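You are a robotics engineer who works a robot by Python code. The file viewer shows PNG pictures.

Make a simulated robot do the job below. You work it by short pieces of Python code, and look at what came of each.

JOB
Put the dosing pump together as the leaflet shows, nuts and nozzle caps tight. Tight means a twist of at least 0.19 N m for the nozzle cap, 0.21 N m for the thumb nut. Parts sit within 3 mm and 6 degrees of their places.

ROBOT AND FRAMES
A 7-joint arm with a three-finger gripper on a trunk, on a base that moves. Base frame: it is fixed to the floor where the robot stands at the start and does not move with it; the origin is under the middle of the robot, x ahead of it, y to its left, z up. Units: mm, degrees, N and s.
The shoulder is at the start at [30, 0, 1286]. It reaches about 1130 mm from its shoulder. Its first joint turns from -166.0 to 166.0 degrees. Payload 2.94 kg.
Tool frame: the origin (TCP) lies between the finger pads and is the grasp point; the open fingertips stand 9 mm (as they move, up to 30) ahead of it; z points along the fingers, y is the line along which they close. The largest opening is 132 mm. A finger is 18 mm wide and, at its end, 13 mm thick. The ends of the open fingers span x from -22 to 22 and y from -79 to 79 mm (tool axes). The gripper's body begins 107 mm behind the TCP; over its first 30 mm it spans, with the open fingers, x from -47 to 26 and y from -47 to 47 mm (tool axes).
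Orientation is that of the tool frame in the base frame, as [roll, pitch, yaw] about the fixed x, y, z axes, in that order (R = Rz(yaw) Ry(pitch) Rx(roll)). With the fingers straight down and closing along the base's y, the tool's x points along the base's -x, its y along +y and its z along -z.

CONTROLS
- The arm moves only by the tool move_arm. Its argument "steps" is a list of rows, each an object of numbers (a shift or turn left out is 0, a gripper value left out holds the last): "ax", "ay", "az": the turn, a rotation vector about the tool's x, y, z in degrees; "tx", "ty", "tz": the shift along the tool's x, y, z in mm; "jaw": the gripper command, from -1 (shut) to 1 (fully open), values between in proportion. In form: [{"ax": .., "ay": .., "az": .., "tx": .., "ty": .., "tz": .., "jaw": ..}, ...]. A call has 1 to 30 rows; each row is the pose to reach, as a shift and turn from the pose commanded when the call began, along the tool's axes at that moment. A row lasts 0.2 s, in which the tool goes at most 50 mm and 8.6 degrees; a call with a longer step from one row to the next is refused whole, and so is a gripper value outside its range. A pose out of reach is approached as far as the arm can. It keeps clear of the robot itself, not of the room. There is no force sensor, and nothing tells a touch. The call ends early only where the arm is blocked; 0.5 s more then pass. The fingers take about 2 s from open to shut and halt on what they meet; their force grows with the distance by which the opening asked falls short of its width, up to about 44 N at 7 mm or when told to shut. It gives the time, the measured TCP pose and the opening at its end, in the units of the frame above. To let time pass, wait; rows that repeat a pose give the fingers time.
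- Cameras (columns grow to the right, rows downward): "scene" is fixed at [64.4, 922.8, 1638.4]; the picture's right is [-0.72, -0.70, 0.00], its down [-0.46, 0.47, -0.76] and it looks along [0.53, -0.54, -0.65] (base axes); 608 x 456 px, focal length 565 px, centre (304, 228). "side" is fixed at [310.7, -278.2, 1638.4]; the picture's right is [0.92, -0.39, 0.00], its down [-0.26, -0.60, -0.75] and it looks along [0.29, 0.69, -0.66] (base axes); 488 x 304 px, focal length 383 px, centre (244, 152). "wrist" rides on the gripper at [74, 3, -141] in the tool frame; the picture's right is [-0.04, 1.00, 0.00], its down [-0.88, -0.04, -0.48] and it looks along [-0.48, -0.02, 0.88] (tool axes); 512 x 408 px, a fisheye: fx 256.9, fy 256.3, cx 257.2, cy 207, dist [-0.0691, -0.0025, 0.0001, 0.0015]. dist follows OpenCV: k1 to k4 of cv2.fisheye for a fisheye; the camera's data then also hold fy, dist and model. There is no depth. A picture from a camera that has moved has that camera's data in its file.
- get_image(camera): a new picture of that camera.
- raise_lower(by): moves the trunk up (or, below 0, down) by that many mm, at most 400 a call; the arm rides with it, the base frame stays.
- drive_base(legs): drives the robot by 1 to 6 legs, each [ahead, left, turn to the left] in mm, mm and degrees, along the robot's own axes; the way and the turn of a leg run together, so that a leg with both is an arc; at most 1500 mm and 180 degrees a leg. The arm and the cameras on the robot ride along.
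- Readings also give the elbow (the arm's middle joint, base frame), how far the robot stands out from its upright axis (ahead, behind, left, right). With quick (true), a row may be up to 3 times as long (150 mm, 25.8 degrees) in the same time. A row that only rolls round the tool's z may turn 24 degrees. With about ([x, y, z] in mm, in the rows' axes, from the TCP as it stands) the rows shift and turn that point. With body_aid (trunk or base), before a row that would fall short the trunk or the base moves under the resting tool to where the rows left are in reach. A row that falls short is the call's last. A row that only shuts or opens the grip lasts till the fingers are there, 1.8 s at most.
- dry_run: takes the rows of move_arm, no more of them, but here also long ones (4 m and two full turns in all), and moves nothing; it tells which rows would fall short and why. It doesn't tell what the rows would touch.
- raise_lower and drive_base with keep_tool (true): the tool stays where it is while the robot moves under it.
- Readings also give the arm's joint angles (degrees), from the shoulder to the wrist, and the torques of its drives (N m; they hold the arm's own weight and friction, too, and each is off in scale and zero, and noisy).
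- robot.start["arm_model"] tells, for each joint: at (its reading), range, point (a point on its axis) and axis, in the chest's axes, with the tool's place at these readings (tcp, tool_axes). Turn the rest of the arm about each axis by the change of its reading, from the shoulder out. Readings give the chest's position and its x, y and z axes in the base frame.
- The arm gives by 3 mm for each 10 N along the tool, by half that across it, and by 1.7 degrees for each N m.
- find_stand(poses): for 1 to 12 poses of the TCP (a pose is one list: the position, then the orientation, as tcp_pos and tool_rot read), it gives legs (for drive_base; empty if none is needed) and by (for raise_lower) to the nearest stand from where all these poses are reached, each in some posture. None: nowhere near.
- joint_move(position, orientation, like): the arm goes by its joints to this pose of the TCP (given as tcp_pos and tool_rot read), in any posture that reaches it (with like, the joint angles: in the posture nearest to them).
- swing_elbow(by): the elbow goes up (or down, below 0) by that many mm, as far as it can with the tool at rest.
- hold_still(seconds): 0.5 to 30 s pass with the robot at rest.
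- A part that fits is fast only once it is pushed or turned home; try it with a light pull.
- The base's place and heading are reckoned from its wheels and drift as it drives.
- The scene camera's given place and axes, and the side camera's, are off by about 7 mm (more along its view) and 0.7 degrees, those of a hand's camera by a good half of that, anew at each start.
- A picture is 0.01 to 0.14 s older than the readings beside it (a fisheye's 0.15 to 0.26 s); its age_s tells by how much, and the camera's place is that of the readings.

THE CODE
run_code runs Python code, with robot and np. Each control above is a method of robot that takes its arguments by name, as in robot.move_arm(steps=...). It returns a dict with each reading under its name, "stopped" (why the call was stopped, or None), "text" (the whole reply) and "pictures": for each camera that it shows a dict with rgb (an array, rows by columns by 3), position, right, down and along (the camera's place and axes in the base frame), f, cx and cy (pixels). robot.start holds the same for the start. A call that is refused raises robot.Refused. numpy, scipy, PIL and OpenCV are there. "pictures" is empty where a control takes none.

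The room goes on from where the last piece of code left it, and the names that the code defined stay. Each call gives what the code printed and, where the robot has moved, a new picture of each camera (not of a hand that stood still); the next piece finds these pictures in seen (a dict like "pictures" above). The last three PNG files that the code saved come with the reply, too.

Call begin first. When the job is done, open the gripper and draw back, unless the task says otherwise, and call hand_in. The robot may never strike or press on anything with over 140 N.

Request:
begin()

```text
The code runs in /workdir/runs/start0.
clock: 0.0
tcp_pos: [386.3, 315.8, 1207.9]
tool_rot: [-179.8, -0.2, -179.9]
gripper_width: 132.2
joint angles: [-41.3, 2.3, 17.4, 109.3, 0.0, 50.9, 41.3]
joint torques: [1.13, -25.22, -18.97, -13.07, 0.2, -0.07, -0.3]
elbow: [121.5, 80.5, 1705.0]
trunk travel left (down, up): [-350.0, 190.0]
robot x, y, heading: [0.9, 0.2, 0.4]
stands out: [453.0, 270.0, 403.0, 270.0]
chest position: [3.5, 3.5, 1284.9]
chest axes: [[1.0, 0.0, -0.0029], [0.0, 1.0, -0.003], [0.0029, 0.003, 1.0]]
at 0 s; pictures: scene, wrist, side
```

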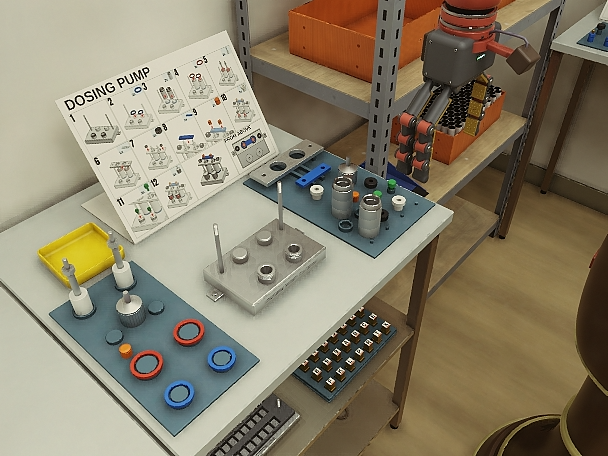

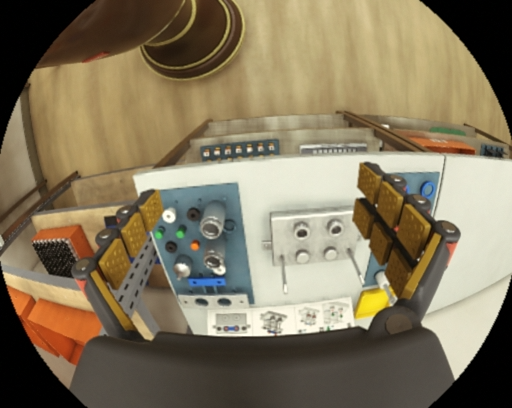

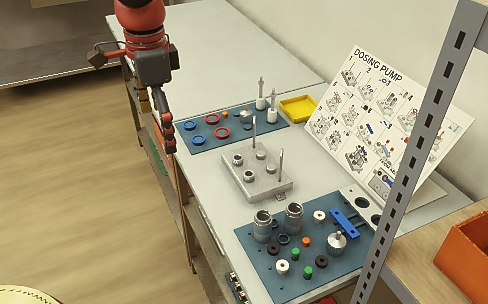

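```python
import cv2, os, time, json
from PIL import Image
s=robot.start
for k,v in s.items():
    if k!='pictures': print(k,':',v)
for c,p in s['pictures'].items():
    print(c,{k:(v if k!='rgb' else v.shape) for k,v in p.items()})
def save(img,name,sc=1,box=None):
    if box is not None: img=img[box[1]:box[3],box[0]:box[2]]
    if sc!=1: img=cv2.resize(img,None,fx=sc,fy=sc,interpolation=cv2.INTER_CUBIC)
    Image.fromarray(img).save(name)
save(s['pictures']['scene']['rgb'],'a.png',5,(50,25,290,250))
save(s['pictures']['scene']['rgb'],'b.png',3,(30,130,460,450))
save(s['pictures']['side']['rgb'],'c.png',4,(160,40,488,304))
print(os.listdir('.'))
```

```text
stopped : None
text : clock: 0.0
tcp_pos: [386.3, 315.8, 1207.9]
tool_rot: [-179.8, -0.2, -179.9]
gripper_width: 132.2
joint angles: [-41.3, 2.3, 17.4, 109.3, 0.0, 50.9, 41.3]
joint torques: [1.13, -25.22, -18.97, -13.07, 0.2, -0.07, -0.3]
elbow: [121.5, 80.5, 1705.0]
trunk travel left (down, up): [-350.0, 190.0]
robot x, y, heading: [0.9, 0.2, 0.4]
stands out: [453.0, 270.0, 403.0, 270.0]
chest position: [3.5, 3.5, 1284.9]
chest axes: [[1.0, 0.0, -0.0029], [0.0, 1.0, -0.003], [0.0029, 0.003, 1.0]]
clock : 0.0
tcp_pos : [386.3, 315.8, 1207.9]
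tool_rot : [-179.8, -0.2, -179.9]
gripper_width : 132.2
joint angles : [-41.3, 2.3, 17.4, 109.3, 0.0, 50.9, 41.3]
joint torques : [1.13, -25.22, -18.97, -13.07, 0.2, -0.07, -0.3]
elbow : [121.5, 80.5, 1705.0]
trunk travel left (down, up) : [-350.0, 190.0]
robot x, y, heading : [0.9, 0.2, 0.4]
stands out : [453.0, 270.0, 403.0, 270.0]
chest position : [3.5, 3.5, 1284.9]
chest axes : [[1.0, 0.0, -0.0029], [0.0, 1.0, -0.003], [0.0029, 0.003, 1.0]]
arm_model : {'at': [-41.34, 2.28, 17.35, 109.34, 0.02, 50.87, 41.33], 'range': [[-164.0, 164.0], [-84.0, 118.0], [-26.0, 95.0], [2.0, 147.0], [-164.0, 164.0], [-115.0, 115.0], [-172.0, 172.0]], 'point': [[26.8, -3.4, -176.9], [26.3, -3.9, 1.1], [32.4, 1.3, 224.6], [117.6, 76.2, 421.7], [214.5, 161.5, 371.5], [378.8, 306.2, 195.8], [379.1, 306.5, 125.8]], 'axis': [[0.0029, 0.003, -1.0], [-0.6606, 0.7507, 0.0004], [-0.6606, 0.7507, 0.0004], [-0.6606, 0.7507, 0.0004], [0.5854, 0.5154, -0.6258], [-0.6604, 0.7509, 0.0007], [0.0046, 0.005, -1.0]], 'slides': [False, False, False, False, False, False, False], 'tcp': [380.0, 307.5, -72.2], 'tool_axes': [[-1.0, 0.0, -0.0046], [0.0, 1.0, 0.005], [0.0046, 0.005, -1.0]]}
scene {'position': array([  64.4,  922.8, 1638.4]), 'right': array([-0.7153, -0.6988,  0.    ]), 'down': array([-0.4564,  0.4672, -0.7572]), 'along': array([ 0.5292, -0.5417, -0.6531]), 'f': 564.7, 'cx': 304.0, 'cy': 228.0, 'age_s': 0.032, 'rgb': (456, 608, 3)}
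wrist {'position': array([ 314.5,  317.9, 1348. ]), 'right': array([ 0.0437,  0.9991, -0.0015]), 'down': array([ 0.8793, -0.0377,  0.4748]), 'along': array([ 0.4743, -0.022 , -0.8801]), 'f': 256.9, 'cx': 257.2, 'cy': 207.0, 'fy': 256.3, 'dist': array([-0.0691, -0.0025,  0.0001,  0.0015]), 'model': 'fisheye', 'age_s': 0.184, 'rgb': (408, 512, 3)}
side {'position': array([ 310.7, -278.2, 1638.4]), 'right': array([ 0.9214, -0.3886,  0.    ]), 'down': array([-0.2551, -0.6049, -0.7543]), 'along': array([ 0.2931,  0.695 , -0.6565]), 'f': 382.8, 'cx': 244.0, 'cy': 152.0, 'age_s': 0.032, 'rgb': (304, 488, 3)}
['now.json', '.link', '.new', 'a.png', '.mark', 'c.png', '.shown', 'printed.txt', 'pics', 'b.png']
at 0 s; pictures: a.png, b.png, c.png
```

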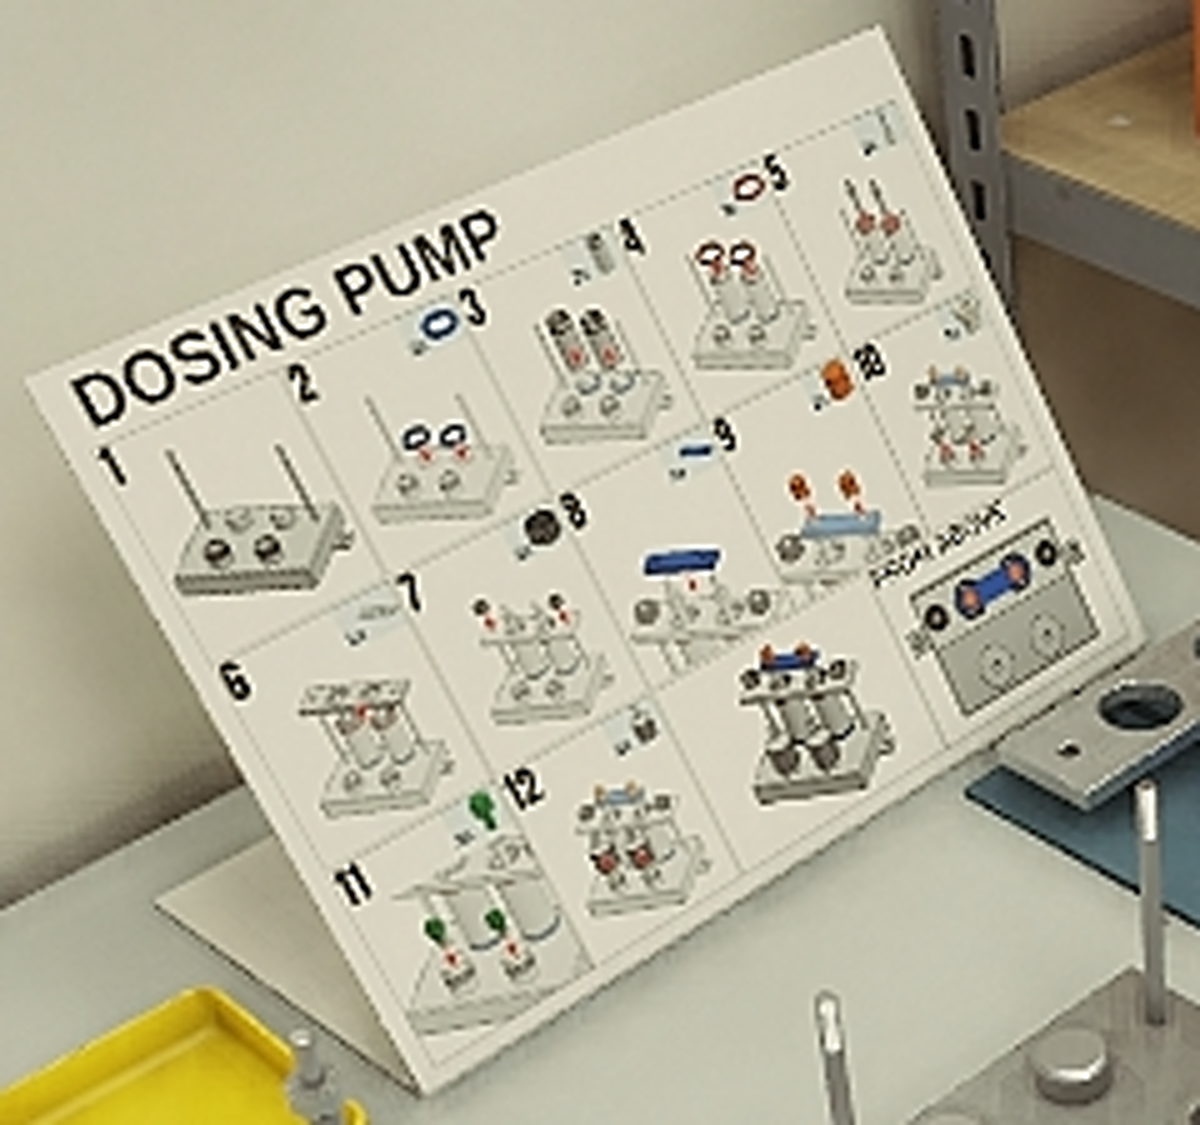

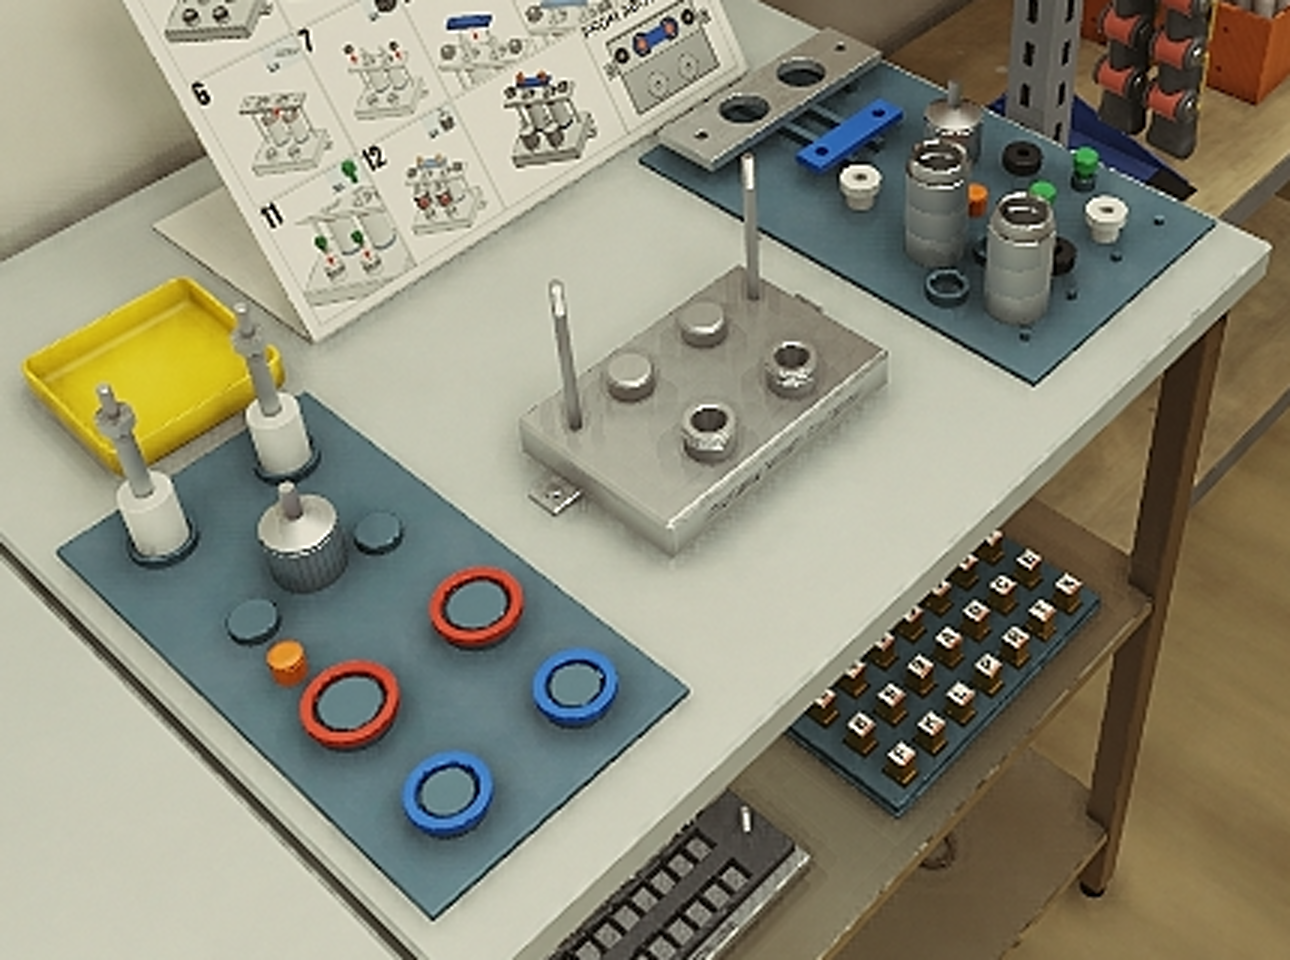

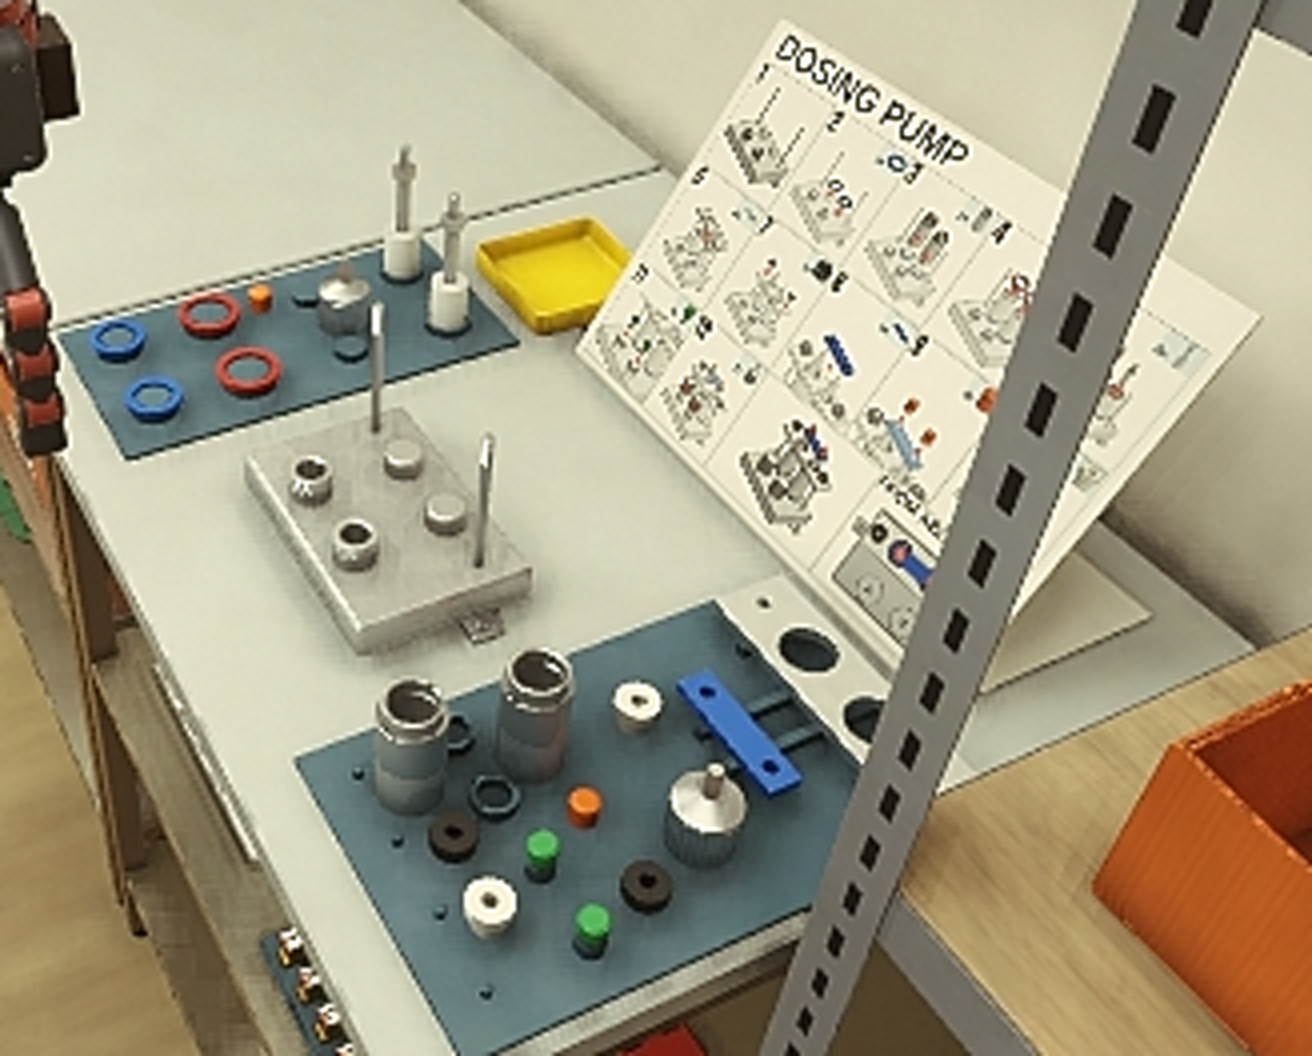

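```python
from scipy.spatial.transform import Rotation as Rot
from scipy.optimize import least_squares
np.set_printoptions(precision=2,suppress=True,linewidth=160)
def camR(c): return np.array([c['right'],c['down'],c['along']]).T
def ray(c,uv):
    u,v=uv
    if c.get('model')=='fisheye':
        x=(u-c['cx'])/c['f']; y=(v-c['cy'])/c['fy']; rd=np.hypot(x,y); th=rd; k=c['dist']
        for i in range(20):
            th=th-(th*(1+k[0]*th**2+k[1]*th**4+k[2]*th**6+k[3]*th**8)-rd)/(1+3*k[0]*th**2+5*k[1]*th**4+7*k[2]*th**6+9*k[3]*th**8)
        d=np.array([np.sin(th)*x/max(rd,1e-9),np.sin(th)*y/max(rd,1e-9),np.cos(th)])
    else:
        d=np.array([(u-c['cx'])/c['f'],(v-c['cy'])/c['f'],1.0]); d/=np.linalg.norm(d)
    return np.array(c['position'],float),camR(c)@d
def proj(c,P):
    P=np.asarray(P,float); q=(P-c['position'])@camR(c)
    if c.get('model')=='fisheye':
        r=np.hypot(q[...,0],q[...,1]); th=np.arctan2(r,q[...,2]); k=c['dist']
        td=th*(1+k[0]*th**2+k[1]*th**4+k[2]*th**6+k[3]*th**8); r=np.maximum(r,1e-9)
        return np.stack([c['cx']+c['f']*td*q[...,0]/r,c['cy']+c['fy']*td*q[...,1]/r],-1)
    return np.stack([c['cx']+c['f']*q[...,0]/q[...,2],c['cy']+c['f']*q[...,1]/q[...,2]],-1)
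def tri(obs):
    A=np.zeros((3,3));b=np.zeros(3);rs=[]
    for c,uv in obs:
        o,d=ray(c,uv); M=np.eye(3)-np.outer(d,d); A+=M; b+=M@o; rs.append((o,M))
    P=np.linalg.solve(A,b)
    return P,np.array([np.linalg.norm(M@(P-o)) for o,M in rs])
def onz(c,uv,z):
    o,d=ray(c,uv); return o+d*(z-o[2])/d[2]
S0=s['pictures']['scene'];D0=s['pictures']['side'];W0=s['pictures']['wrist']
b=lambda u,v:(30+u/3-.33,130+v/3-.33)
cc=lambda u,v:(160+u/4-.38,40+v/4-.38)
aa=lambda u,v:(50+u/5-.4,25+v/5-.4)
pts={'rodL':(b(557,285),cc(377,305)),'rodR':(b(748,157),cc(487,437)),'spigL':(b(631,370),cc(403,452)),'spigR':(b(703,317),cc(445,508)),
'portL':(b(709,418),cc(311,470)),'portR':(b(792,356),cc(355,535)),'blue1':(b(575,683),cc(154,395)),'blue2':(b(448,788),cc(117,336)),
'red1':(b(476,602),cc(247,367)),'red2':(b(349,700),cc(209,311)),'pist1':(b(241,305),cc(453,197)),'pist2':(b(105,387),cc(405,148)),
'cyl1':(b(1022,208),cc(412,698)),'cyl2':(b(937,155),cc(538,668)),'matLnear':(b(688,691),cc(128,458)),'matRnear':(b(1032,382),cc(297,759)),
'leafTL':(aa(27,380),cc(782,20)),'leafTR':(aa(880,26),cc(1261,316)),'leafBL':(aa(425,1092),cc(577,353)),'baseNR':(b(886,352),cc(358,630)),'baseNL':(b(672,528),cc(246,455)),
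'capR':(b(953,84),cc(715,768)),'capL':(b(287,486),cc(344,265))}
for k,(p,q) in pts.items():
    print(k,*tri([(S0,p),(D0,q)]))
save(W0['rgb'],'a.png',3,(100,130,480,360))
```

```text
rodL [ 674.45  508.98 1019.87] [3.08 3.08]
rodR [ 680.98  352.81 1022.17] [4.7 4.7]
spigL [676.02 462.28 921.84] [3.23 3.23]
spigR [679.06 398.51 922.14] [4.21 4.21]
portL [605.26 461.91 929.43] [3.27 3.27]
portR [607.78 390.16 929.89] [3.42 3.42]
blue1 [538.61 623.82 895.18] [1.58 1.58]
blue2 [534.57 708.86 894.71] [1.85 1.85]
red1 [617.56 628.2  896.65] [2.78 2.78]
red2 [615.06 713.47 894.28] [2.17 2.17]
pist1 [ 797.61  636.69 1006.96] [5.48 5.48]
pist2 [ 795.14  722.04 1004.53] [4.38 4.38]
cyl1 [569.15 219.5  970.44] [3.99 3.99]
cyl2 [646.52 213.26 968.8 ] [4.73 4.73]
matLnear [501.85 578.17 879.36] [0.91 0.91]
matRnear [515.66 265.85 885.29] [2.77 2.77]
leafTL [1030.7   575.21 1139.43] [6.44 6.44]
leafTR [1051.6   157.   1145.13] [7.67 7.67]
leafBL [881.16 563.55 880.2 ] [4.99 4.99]
baseNR [584.18 329.64 908.37] [3.67 3.67]
baseNL [576.42 520.4  904.32] [1.64 1.64]
capR [709.84 123.15 952.75] [4.69 4.69]
capL [720.28 670.59 942.43] [5.64 5.64]
at 0 s; pictures: a.png
```

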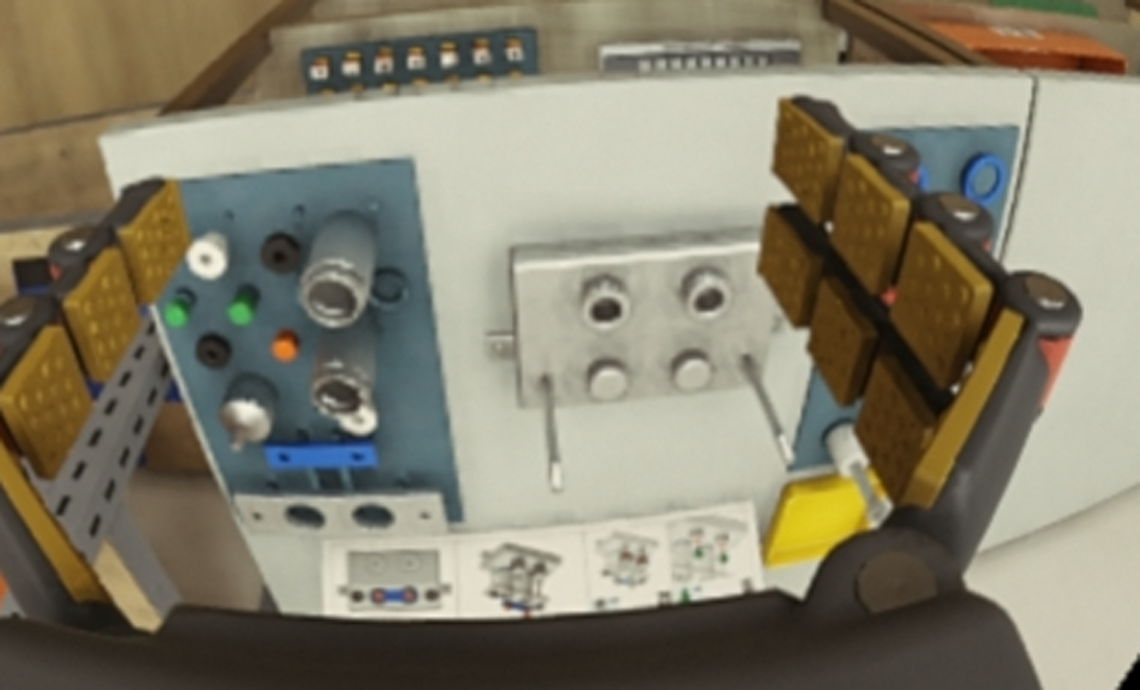

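```python
P=[[795,722,990,180,0,180],[795,722,1130,180,0,180],[835,190,900,180,0,180],[835,190,1100,180,0,180],[535,709,890,180,0,180],[560,120,890,180,0,180],[678,430,1200,180,0,180],[678,430,910,180,0,180]]
r=robot.find_stand(poses=P); print(r['text'] if isinstance(r,dict) and 'text' in r else r)
# shelf post: intersect vertical planes
for uv in [(388,50),(377,150),(392,10)]: print(ray(S0,uv)[1])
def vline(o1,o2):
    (p,d),(q,e)=ray(*o1),ray(*o2)
    t=np.linalg.solve(np.array([d[:2],-e[:2]]).T,(q-p)[:2]); return (p+d*t[0])[:2]
print('post',vline((S0,(388,50)),(D0,(420,150))),vline((S0,(377,150)),(D0,(375,270))))
print('table corner',onz(S0,(453,211),880),onz(S0,(208,456),880), onz(S0,(270,125),880))
print('plate',[onz(S0,b(*p),900) for p in [(658,135),(706,165),(880,50),(830,28)]])
```

```text
legs: [[150.0, 375.0, 0.0]]
by: 0.0
[ 0.54 -0.75 -0.39]
[ 0.49 -0.68 -0.54]
[ 0.55 -0.77 -0.33]
post [714.12  13.66] [718.62  10.97]
table corner [490.59  32.23 880.  ] [433.41 737.5  880.  ] [1029.75   61.53  880.  ]
plate [array([879.45, 265.43, 900.  ]), array([825.9 , 265.94, 900.  ]), array([840.2 ,  63.26, 900.  ]), array([891.89,  67.56, 900.  ])]
at 0 s; pictures: scene, wrist, side
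```

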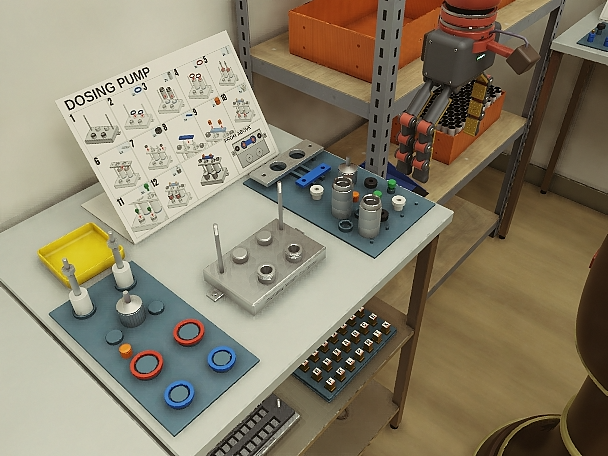

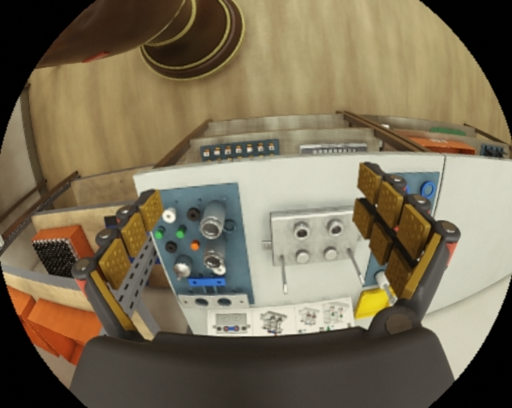

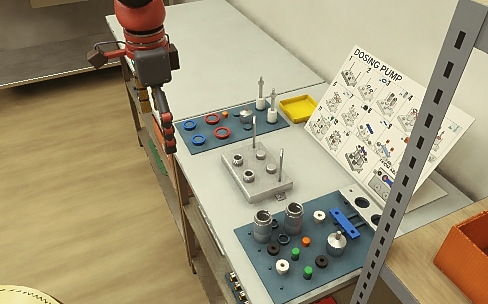

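```python
r=robot.drive_base(legs=[[0,390,0],[140,0,0]]); print(r['text'])
```

```text
clock: 4.7
tcp_pos: [526.2, 708.3, 1207.6]
tool_rot: [-180.0, -0.2, -179.7]
gripper_width: 132.2
joint angles: [-41.3, 2.4, 17.3, 109.2, 0.1, 51.0, 41.3]
joint torques: [0.71, -26.19, -19.09, -12.87, 0.14, -0.12, -0.29]
elbow: [263.1, 473.4, 1703.9]
trunk travel left (down, up): [-350.0, 190.0]
robot x, y, heading: [138.2, 393.3, 0.2]
stands out: [455.0, 279.0, 403.0, 270.0]
chest position: [142.8, 394.9, 1284.5]
chest axes: [[1.0, 0.0041, -0.0035], [-0.0042, 1.0, -0.0032], [0.0035, 0.0032, 1.0]]
at 5 s; pictures: scene, wrist, side
```

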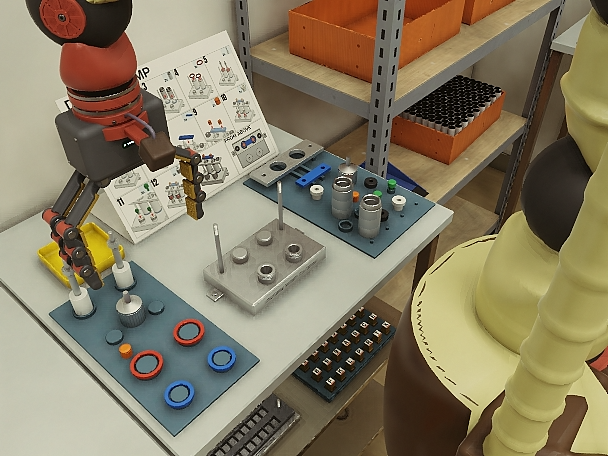

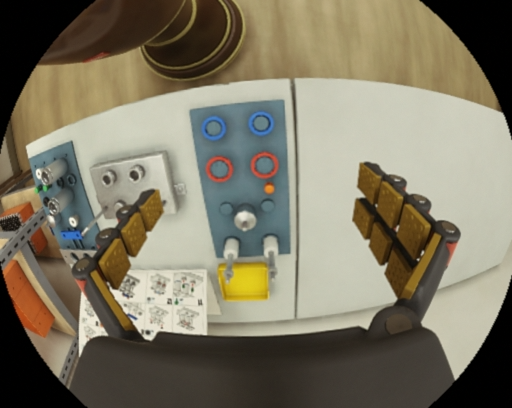

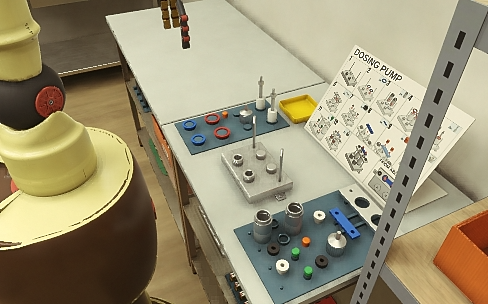

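```python
def Rm(rpy): return Rot.from_euler('xyz',rpy,degrees=True).as_matrix()
def Rz(a): return Rot.from_euler('z',a,degrees=True).as_matrix()
def Ry(a): return Rot.from_euler('y',a,degrees=True).as_matrix()
def Rx(a): return Rot.from_euler('x',a,degrees=True).as_matrix()
RD=np.diag([-1.,1,-1])
def ori(yaw=0,pitch=0,roll=0): return Rz(yaw)@Ry(-pitch)@Rx(roll)@RD   # pitch>0: fingers lean ahead
class St: pass
G=St(); G.p=np.array(r['tcp_pos']); G.R=Rm(r['tool_rot']); G.last=r; G.jaw=1.0; G.log=[]
def mp(): return np.array(G.last['tcp_pos'])
def mR(): return Rm(G.last['tool_rot'])
def rows_for(poses,p0,R0):
    out=[]
    for q in poses:
        p,R=q[0],q[1]
        t=R0.T@(p-p0); a=Rot.from_matrix(R0.T@R).as_rotvec(degrees=True)
        d=dict(tx=t[0],ty=t[1],tz=t[2],ax=a[0],ay=a[1],az=a[2])
        if len(q)>2 and q[2] is not None: d['jaw']=q[2]
        out.append({k:float(v) for k,v in d.items()})
    return out
def interp(p0,R0,p,R,step=40,astep=7,nmin=1):
    a=Rot.from_matrix(R0.T@R).as_rotvec()
    n=int(max(nmin,np.ceil(np.linalg.norm(p-p0)/step),np.ceil(np.degrees(np.linalg.norm(a))/astep)))
    return [(p0+(p-p0)*i/n,R0@Rot.from_rotvec(a*i/n).as_matrix()) for i in range(1,n+1)]
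class Stop(Exception): pass
def run(poses,strict=True):
    while poses:
        ch=poses[:30]
        # keep each call's turn under 170 deg
        cum=0;Rp=G.R;k=0
        for q in ch:
            cum+=np.degrees(Rot.from_matrix(Rp.T@q[1]).magnitude());Rp=q[1]
            if cum>170: break
            k+=1
        ch=ch[:k]; poses=poses[k:]
        r=robot.move_arm(steps=rows_for(ch,G.p,G.R)); G.last=r
        G.p,G.R=ch[-1][0].copy(),ch[-1][1].copy()
        for q in ch:
            if len(q)>2 and q[2] is not None: G.jaw=q[2]
        G.log.append((G.p.copy(),G.R.copy(),r['tcp_pos'],r['tool_rot'],r['gripper_width'],r['joint torques'],r['joint angles']))
        if r['stopped']:
            print('STOPPED:',r['stopped']); print(r['text'][:600])
            G.p,G.R=mp(),mR()
            if strict: raise Stop(r['stopped'])
            return r
    return G.last
def goto(p=None,R=None,step=40,astep=7,strict=True,nmin=1):
    p=G.p if p is None else np.array(p,float); R=G.R if R is None else R
    return run(interp(G.p,G.R,p,R,step,astep,nmin),strict)
def err(): return mp()-G.p, Rot.from_matrix(mR()@G.R.T).as_rotvec(degrees=True)
def st(tag=''):
    e,a=err(); L=G.last
    print(tag,'cmd',G.p,'meas',mp(),'e',e,'a',a,'w',L['gripper_width'])
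def jt(): print('q',G.last['joint angles'],'tau',G.last['joint torques'],'trunk',G.last['trunk travel left (down, up)'])
def dry(p,R):
    r=robot.dry_run(steps=rows_for([(np.array(p,float),R)],G.p,G.R)); print(r['text'])
def shot(cam='wrist'):
    r=robot.get_image(camera=cam); c=dict(r['pictures'][cam])
    if 'tcp_pos' in r: G.last=r
    c['tp']=mp(); c['tR']=mR(); c['w']=G.last['gripper_width']; c['cp']=G.p.copy(); c['cR']=G.R.copy()
    return c
CAMT=np.array([74,3,-141.])
def cam_to(pc,R): return np.array(pc,float)-R@CAMT
goto([560,480,1210],ori(0,0)); st(); jt()
R=ori(0,30); p=cam_to([770,480,1200],R); print(p); dry(p,R)
```

```text
cmd [ 560.  480. 1210.] meas [ 555.8  480.3 1210.9] e [-4.2  0.3  0.9] a [0.1 0.1 0.4] w 132.2
q [-12.6, -7.7, 19.1, 119.3, 0.1, 49.3, 12.5] tau [1.45, -18.88, -16.32, -13.39, 0.14, 0.07, -0.32] trunk [-350.0, 190.0]
[ 904.59  477.   1114.89]
every row is in reach
at 7 s; pictures: scene, wrist, side
```

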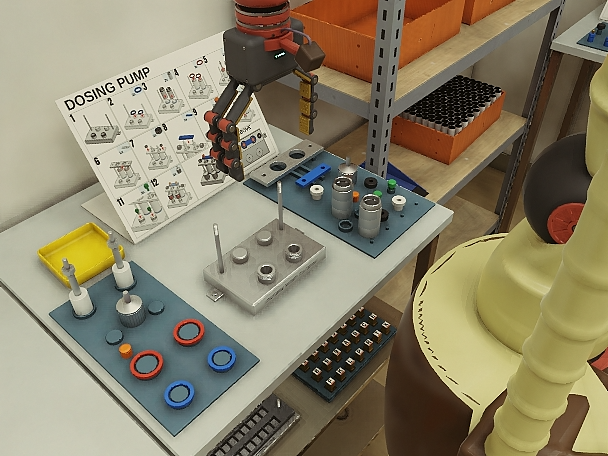

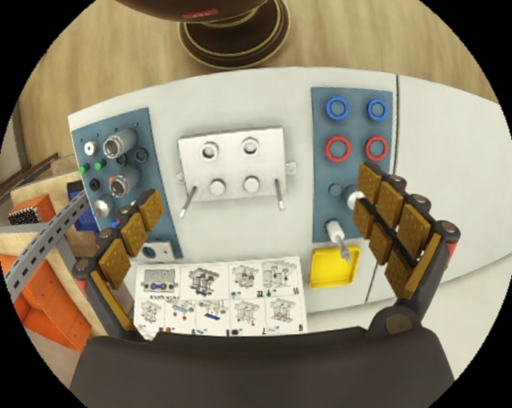

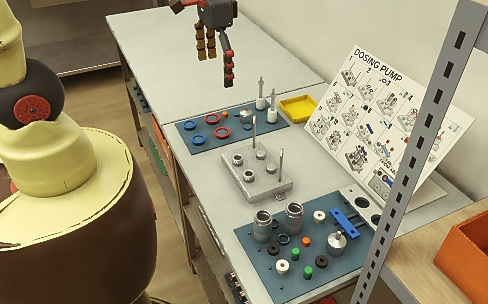

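```python
BL=np.array([881.2,563.6,880.2]);TL=np.array([1030.7,575.2,1139.4]);TR=np.array([1051.6,157,1145.1])
LU=(TR-TL)/np.linalg.norm(TR-TL); LV=(BL-TL); LV-=LU*(LV@LU); LV/=np.linalg.norm(LV); LN=-np.cross(LU,LV); print(LN)
def rect(c,O,U,V,u0,u1,v0,v1,sc,interp_=cv2.INTER_CUBIC):
    uu,vv=np.meshgrid(np.arange(u0,u1,1/sc),np.arange(v0,v1,1/sc))
    P=O+uu[...,None]*U+vv[...,None]*V
    m=proj(c,P).astype(np.float32)
    return cv2.remap(c['rgb'],m[...,0],m[...,1],interp_)
LS=[]
R=ori(0,30)
for y in (470,360,260):
    goto(cam_to([780,y,1190],R),R); st(); LS.append(shot())
print(robot.get_image(camera='wrist').keys())
save(rect(LS[0],TL,LU,LV,-10,260,0,230,5),'a.png')
save(rect(LS[2],TL,LU,LV,170,440,0,230,5),'b.png')
```

```text
[-0.86 -0.04  0.5 ]
 cmd [ 914.59  467.   1104.89] meas [ 912.2  468.  1103.3] e [-2.39  1.   -1.59] a [-0.35  0.5  -0.3 ] w 132.2
 cmd [ 914.59  357.   1104.89] meas [ 912.5  354.3 1105.8] e [-2.09 -2.7   0.91] a [ 0.09 -0.   -0.15] w 132.2
 cmd [ 914.59  257.   1104.89] meas [ 912.3  256.  1108.1] e [-2.29 -1.    3.21] a [ 0.09 -0.   -0.15] w 132.2
dict_keys(['stopped', 'text', 'taken', 'pictures'])
at 13 s; pictures: scene, wrist, side, a.png, b.png
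```

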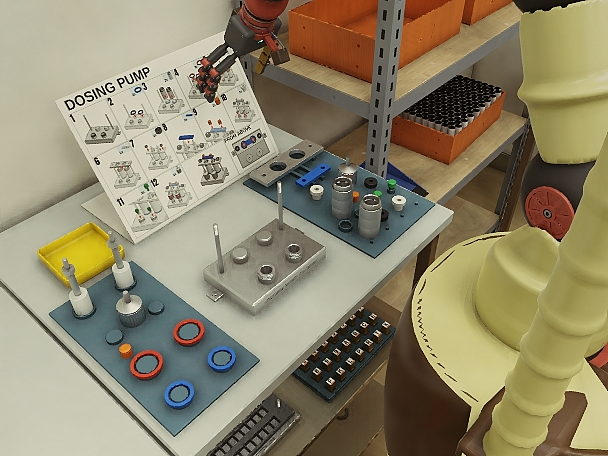

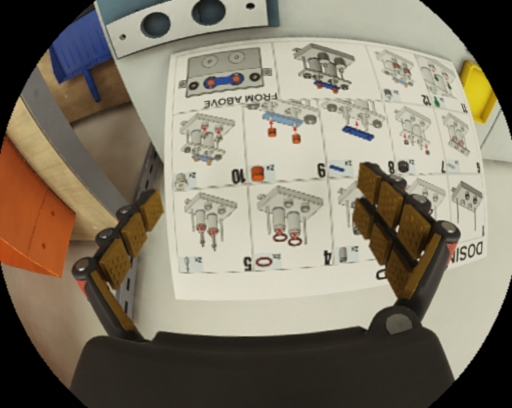

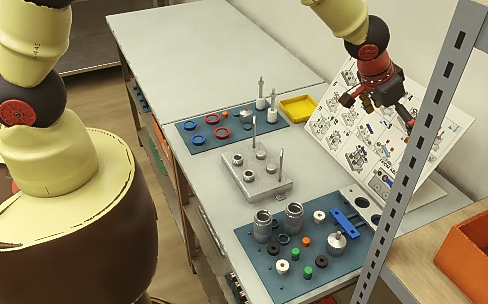

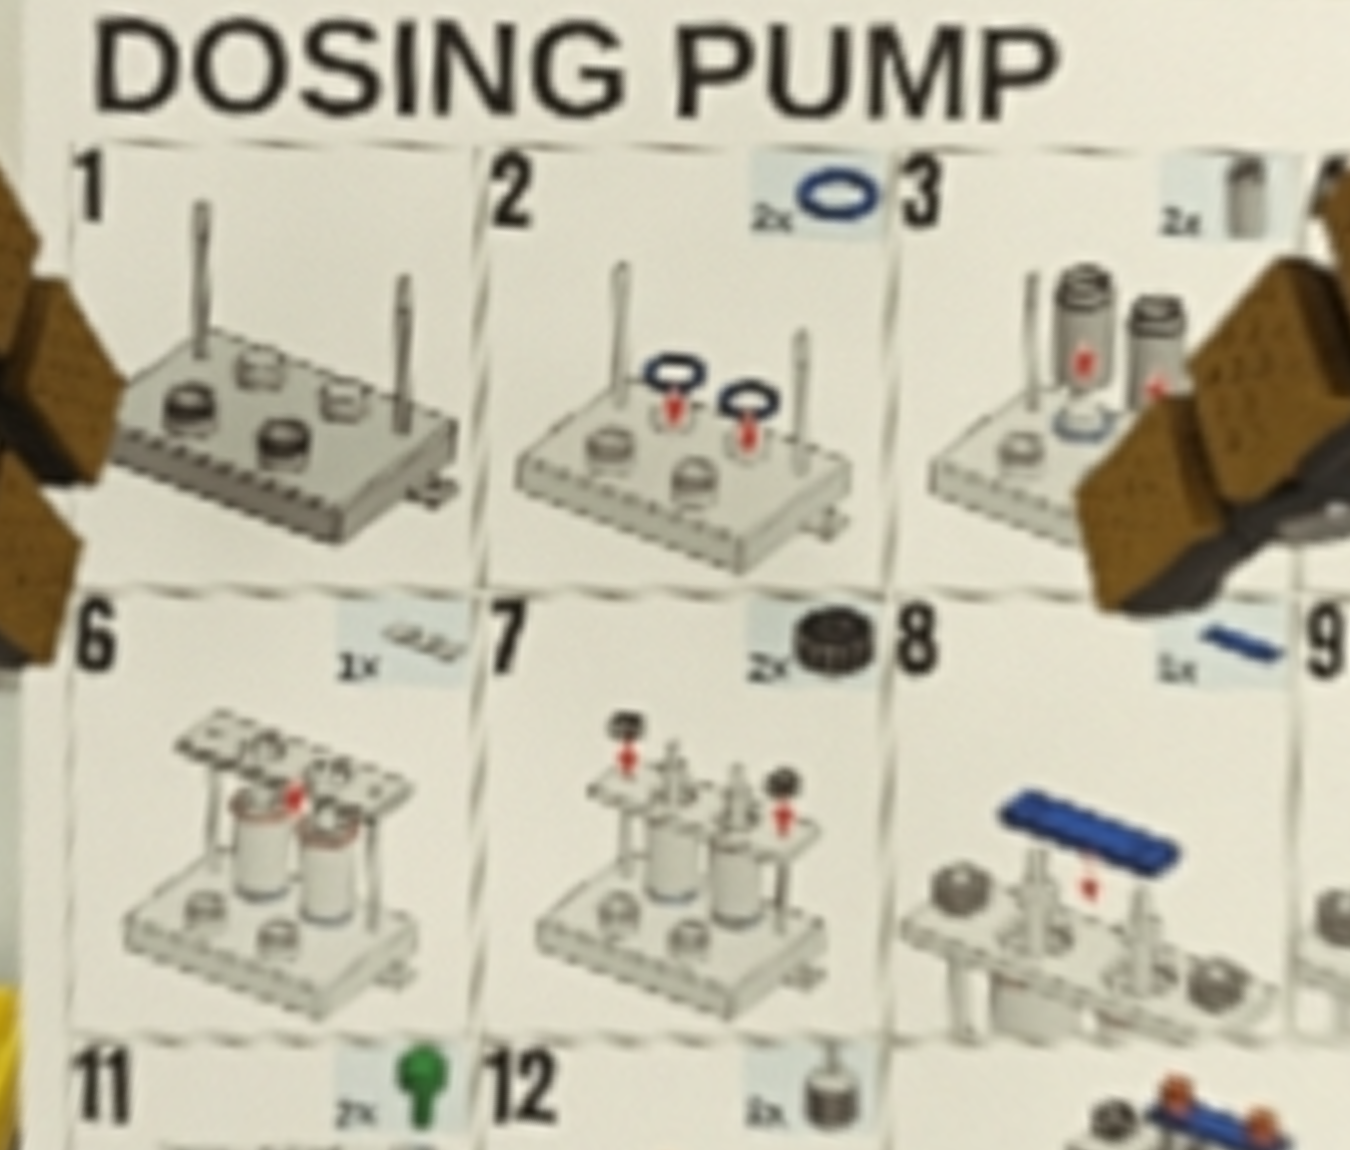

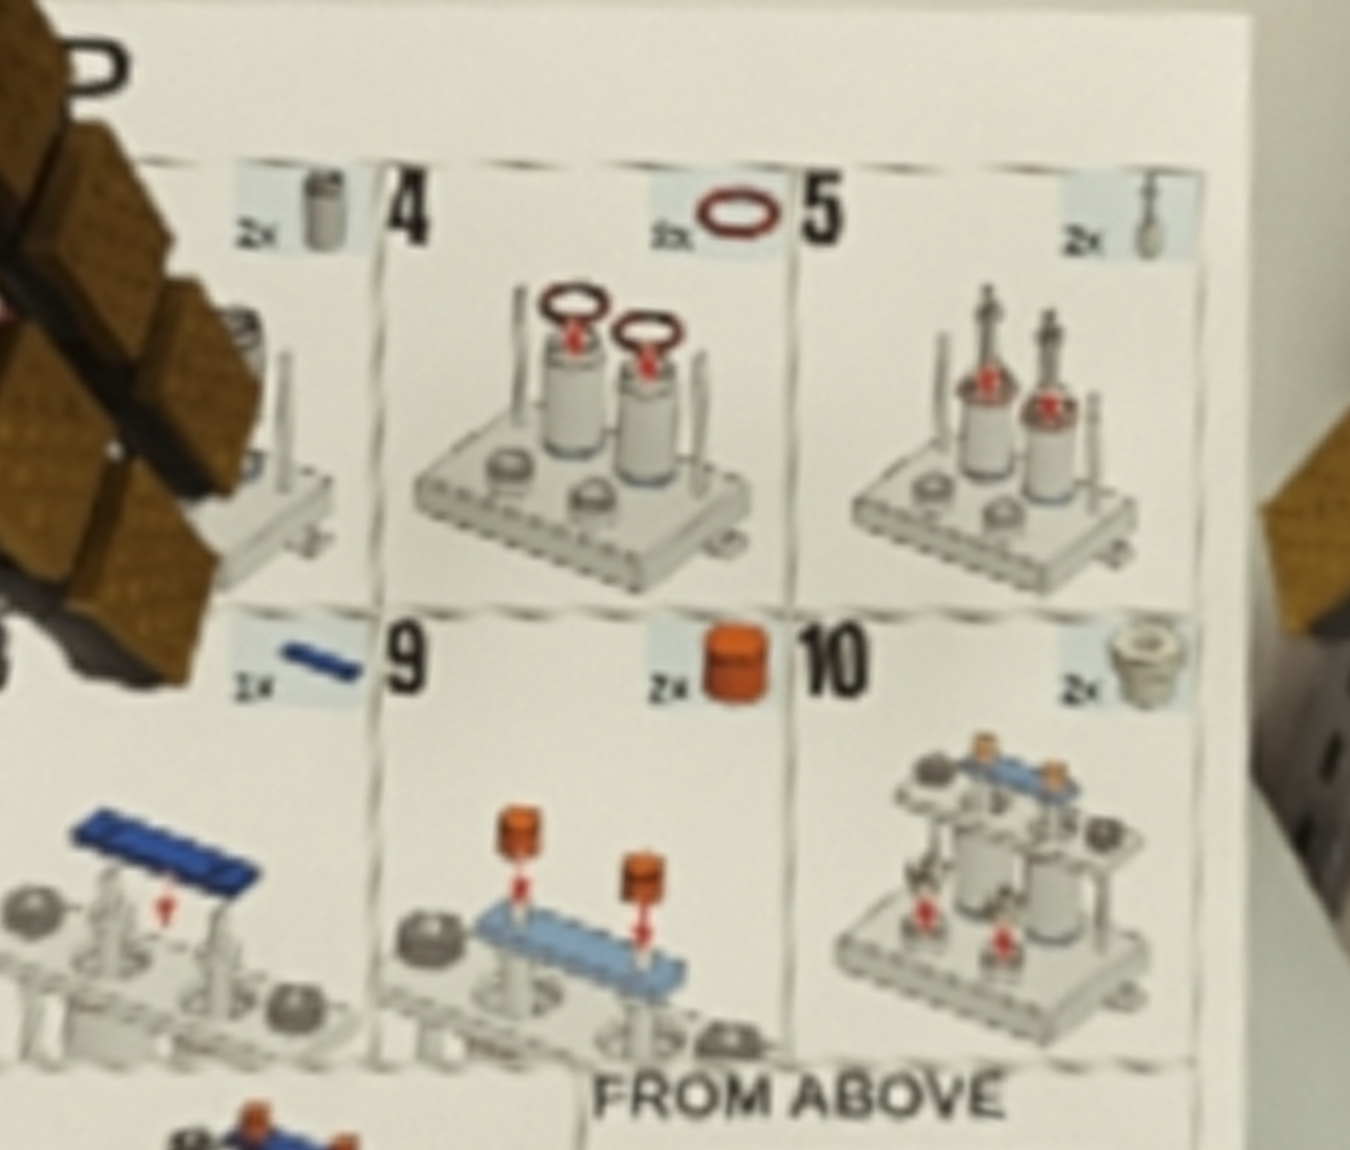

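```python
R=ori(0,15)
for y in (250,370,490):
    goto(cam_to([765,y,1100],R),R); st(); LS.append(shot())
save(rect(LS[5],TL,LU,LV,0,180,200,305,7),'a.png')
save(rect(LS[4],TL,LU,LV,150,310,200,305,8),'b.png')
save(rect(LS[3],TL,LU,LV,260,430,200,305,7),'c.png')
```

```text
cmd [872.97 247.   982.96] meas [870.8 242.2 985. ] e [-2.17 -4.8   2.04] a [-0.  -0.1 -0.1] w 132.2
 cmd [872.97 367.   982.96] meas [867.5 365.5 985.9] e [-5.47 -1.5   2.94] a [-0.1  -0.1  -0.03] w 132.2
 cmd [872.97 487.   982.96] meas [871.3 485.  985.4] e [-1.67 -2.    2.44] a [-0.1  -0.1  -0.13] w 132.2
at 17 s; pictures: scene, wrist, side, a.png, b.png, c.png
```

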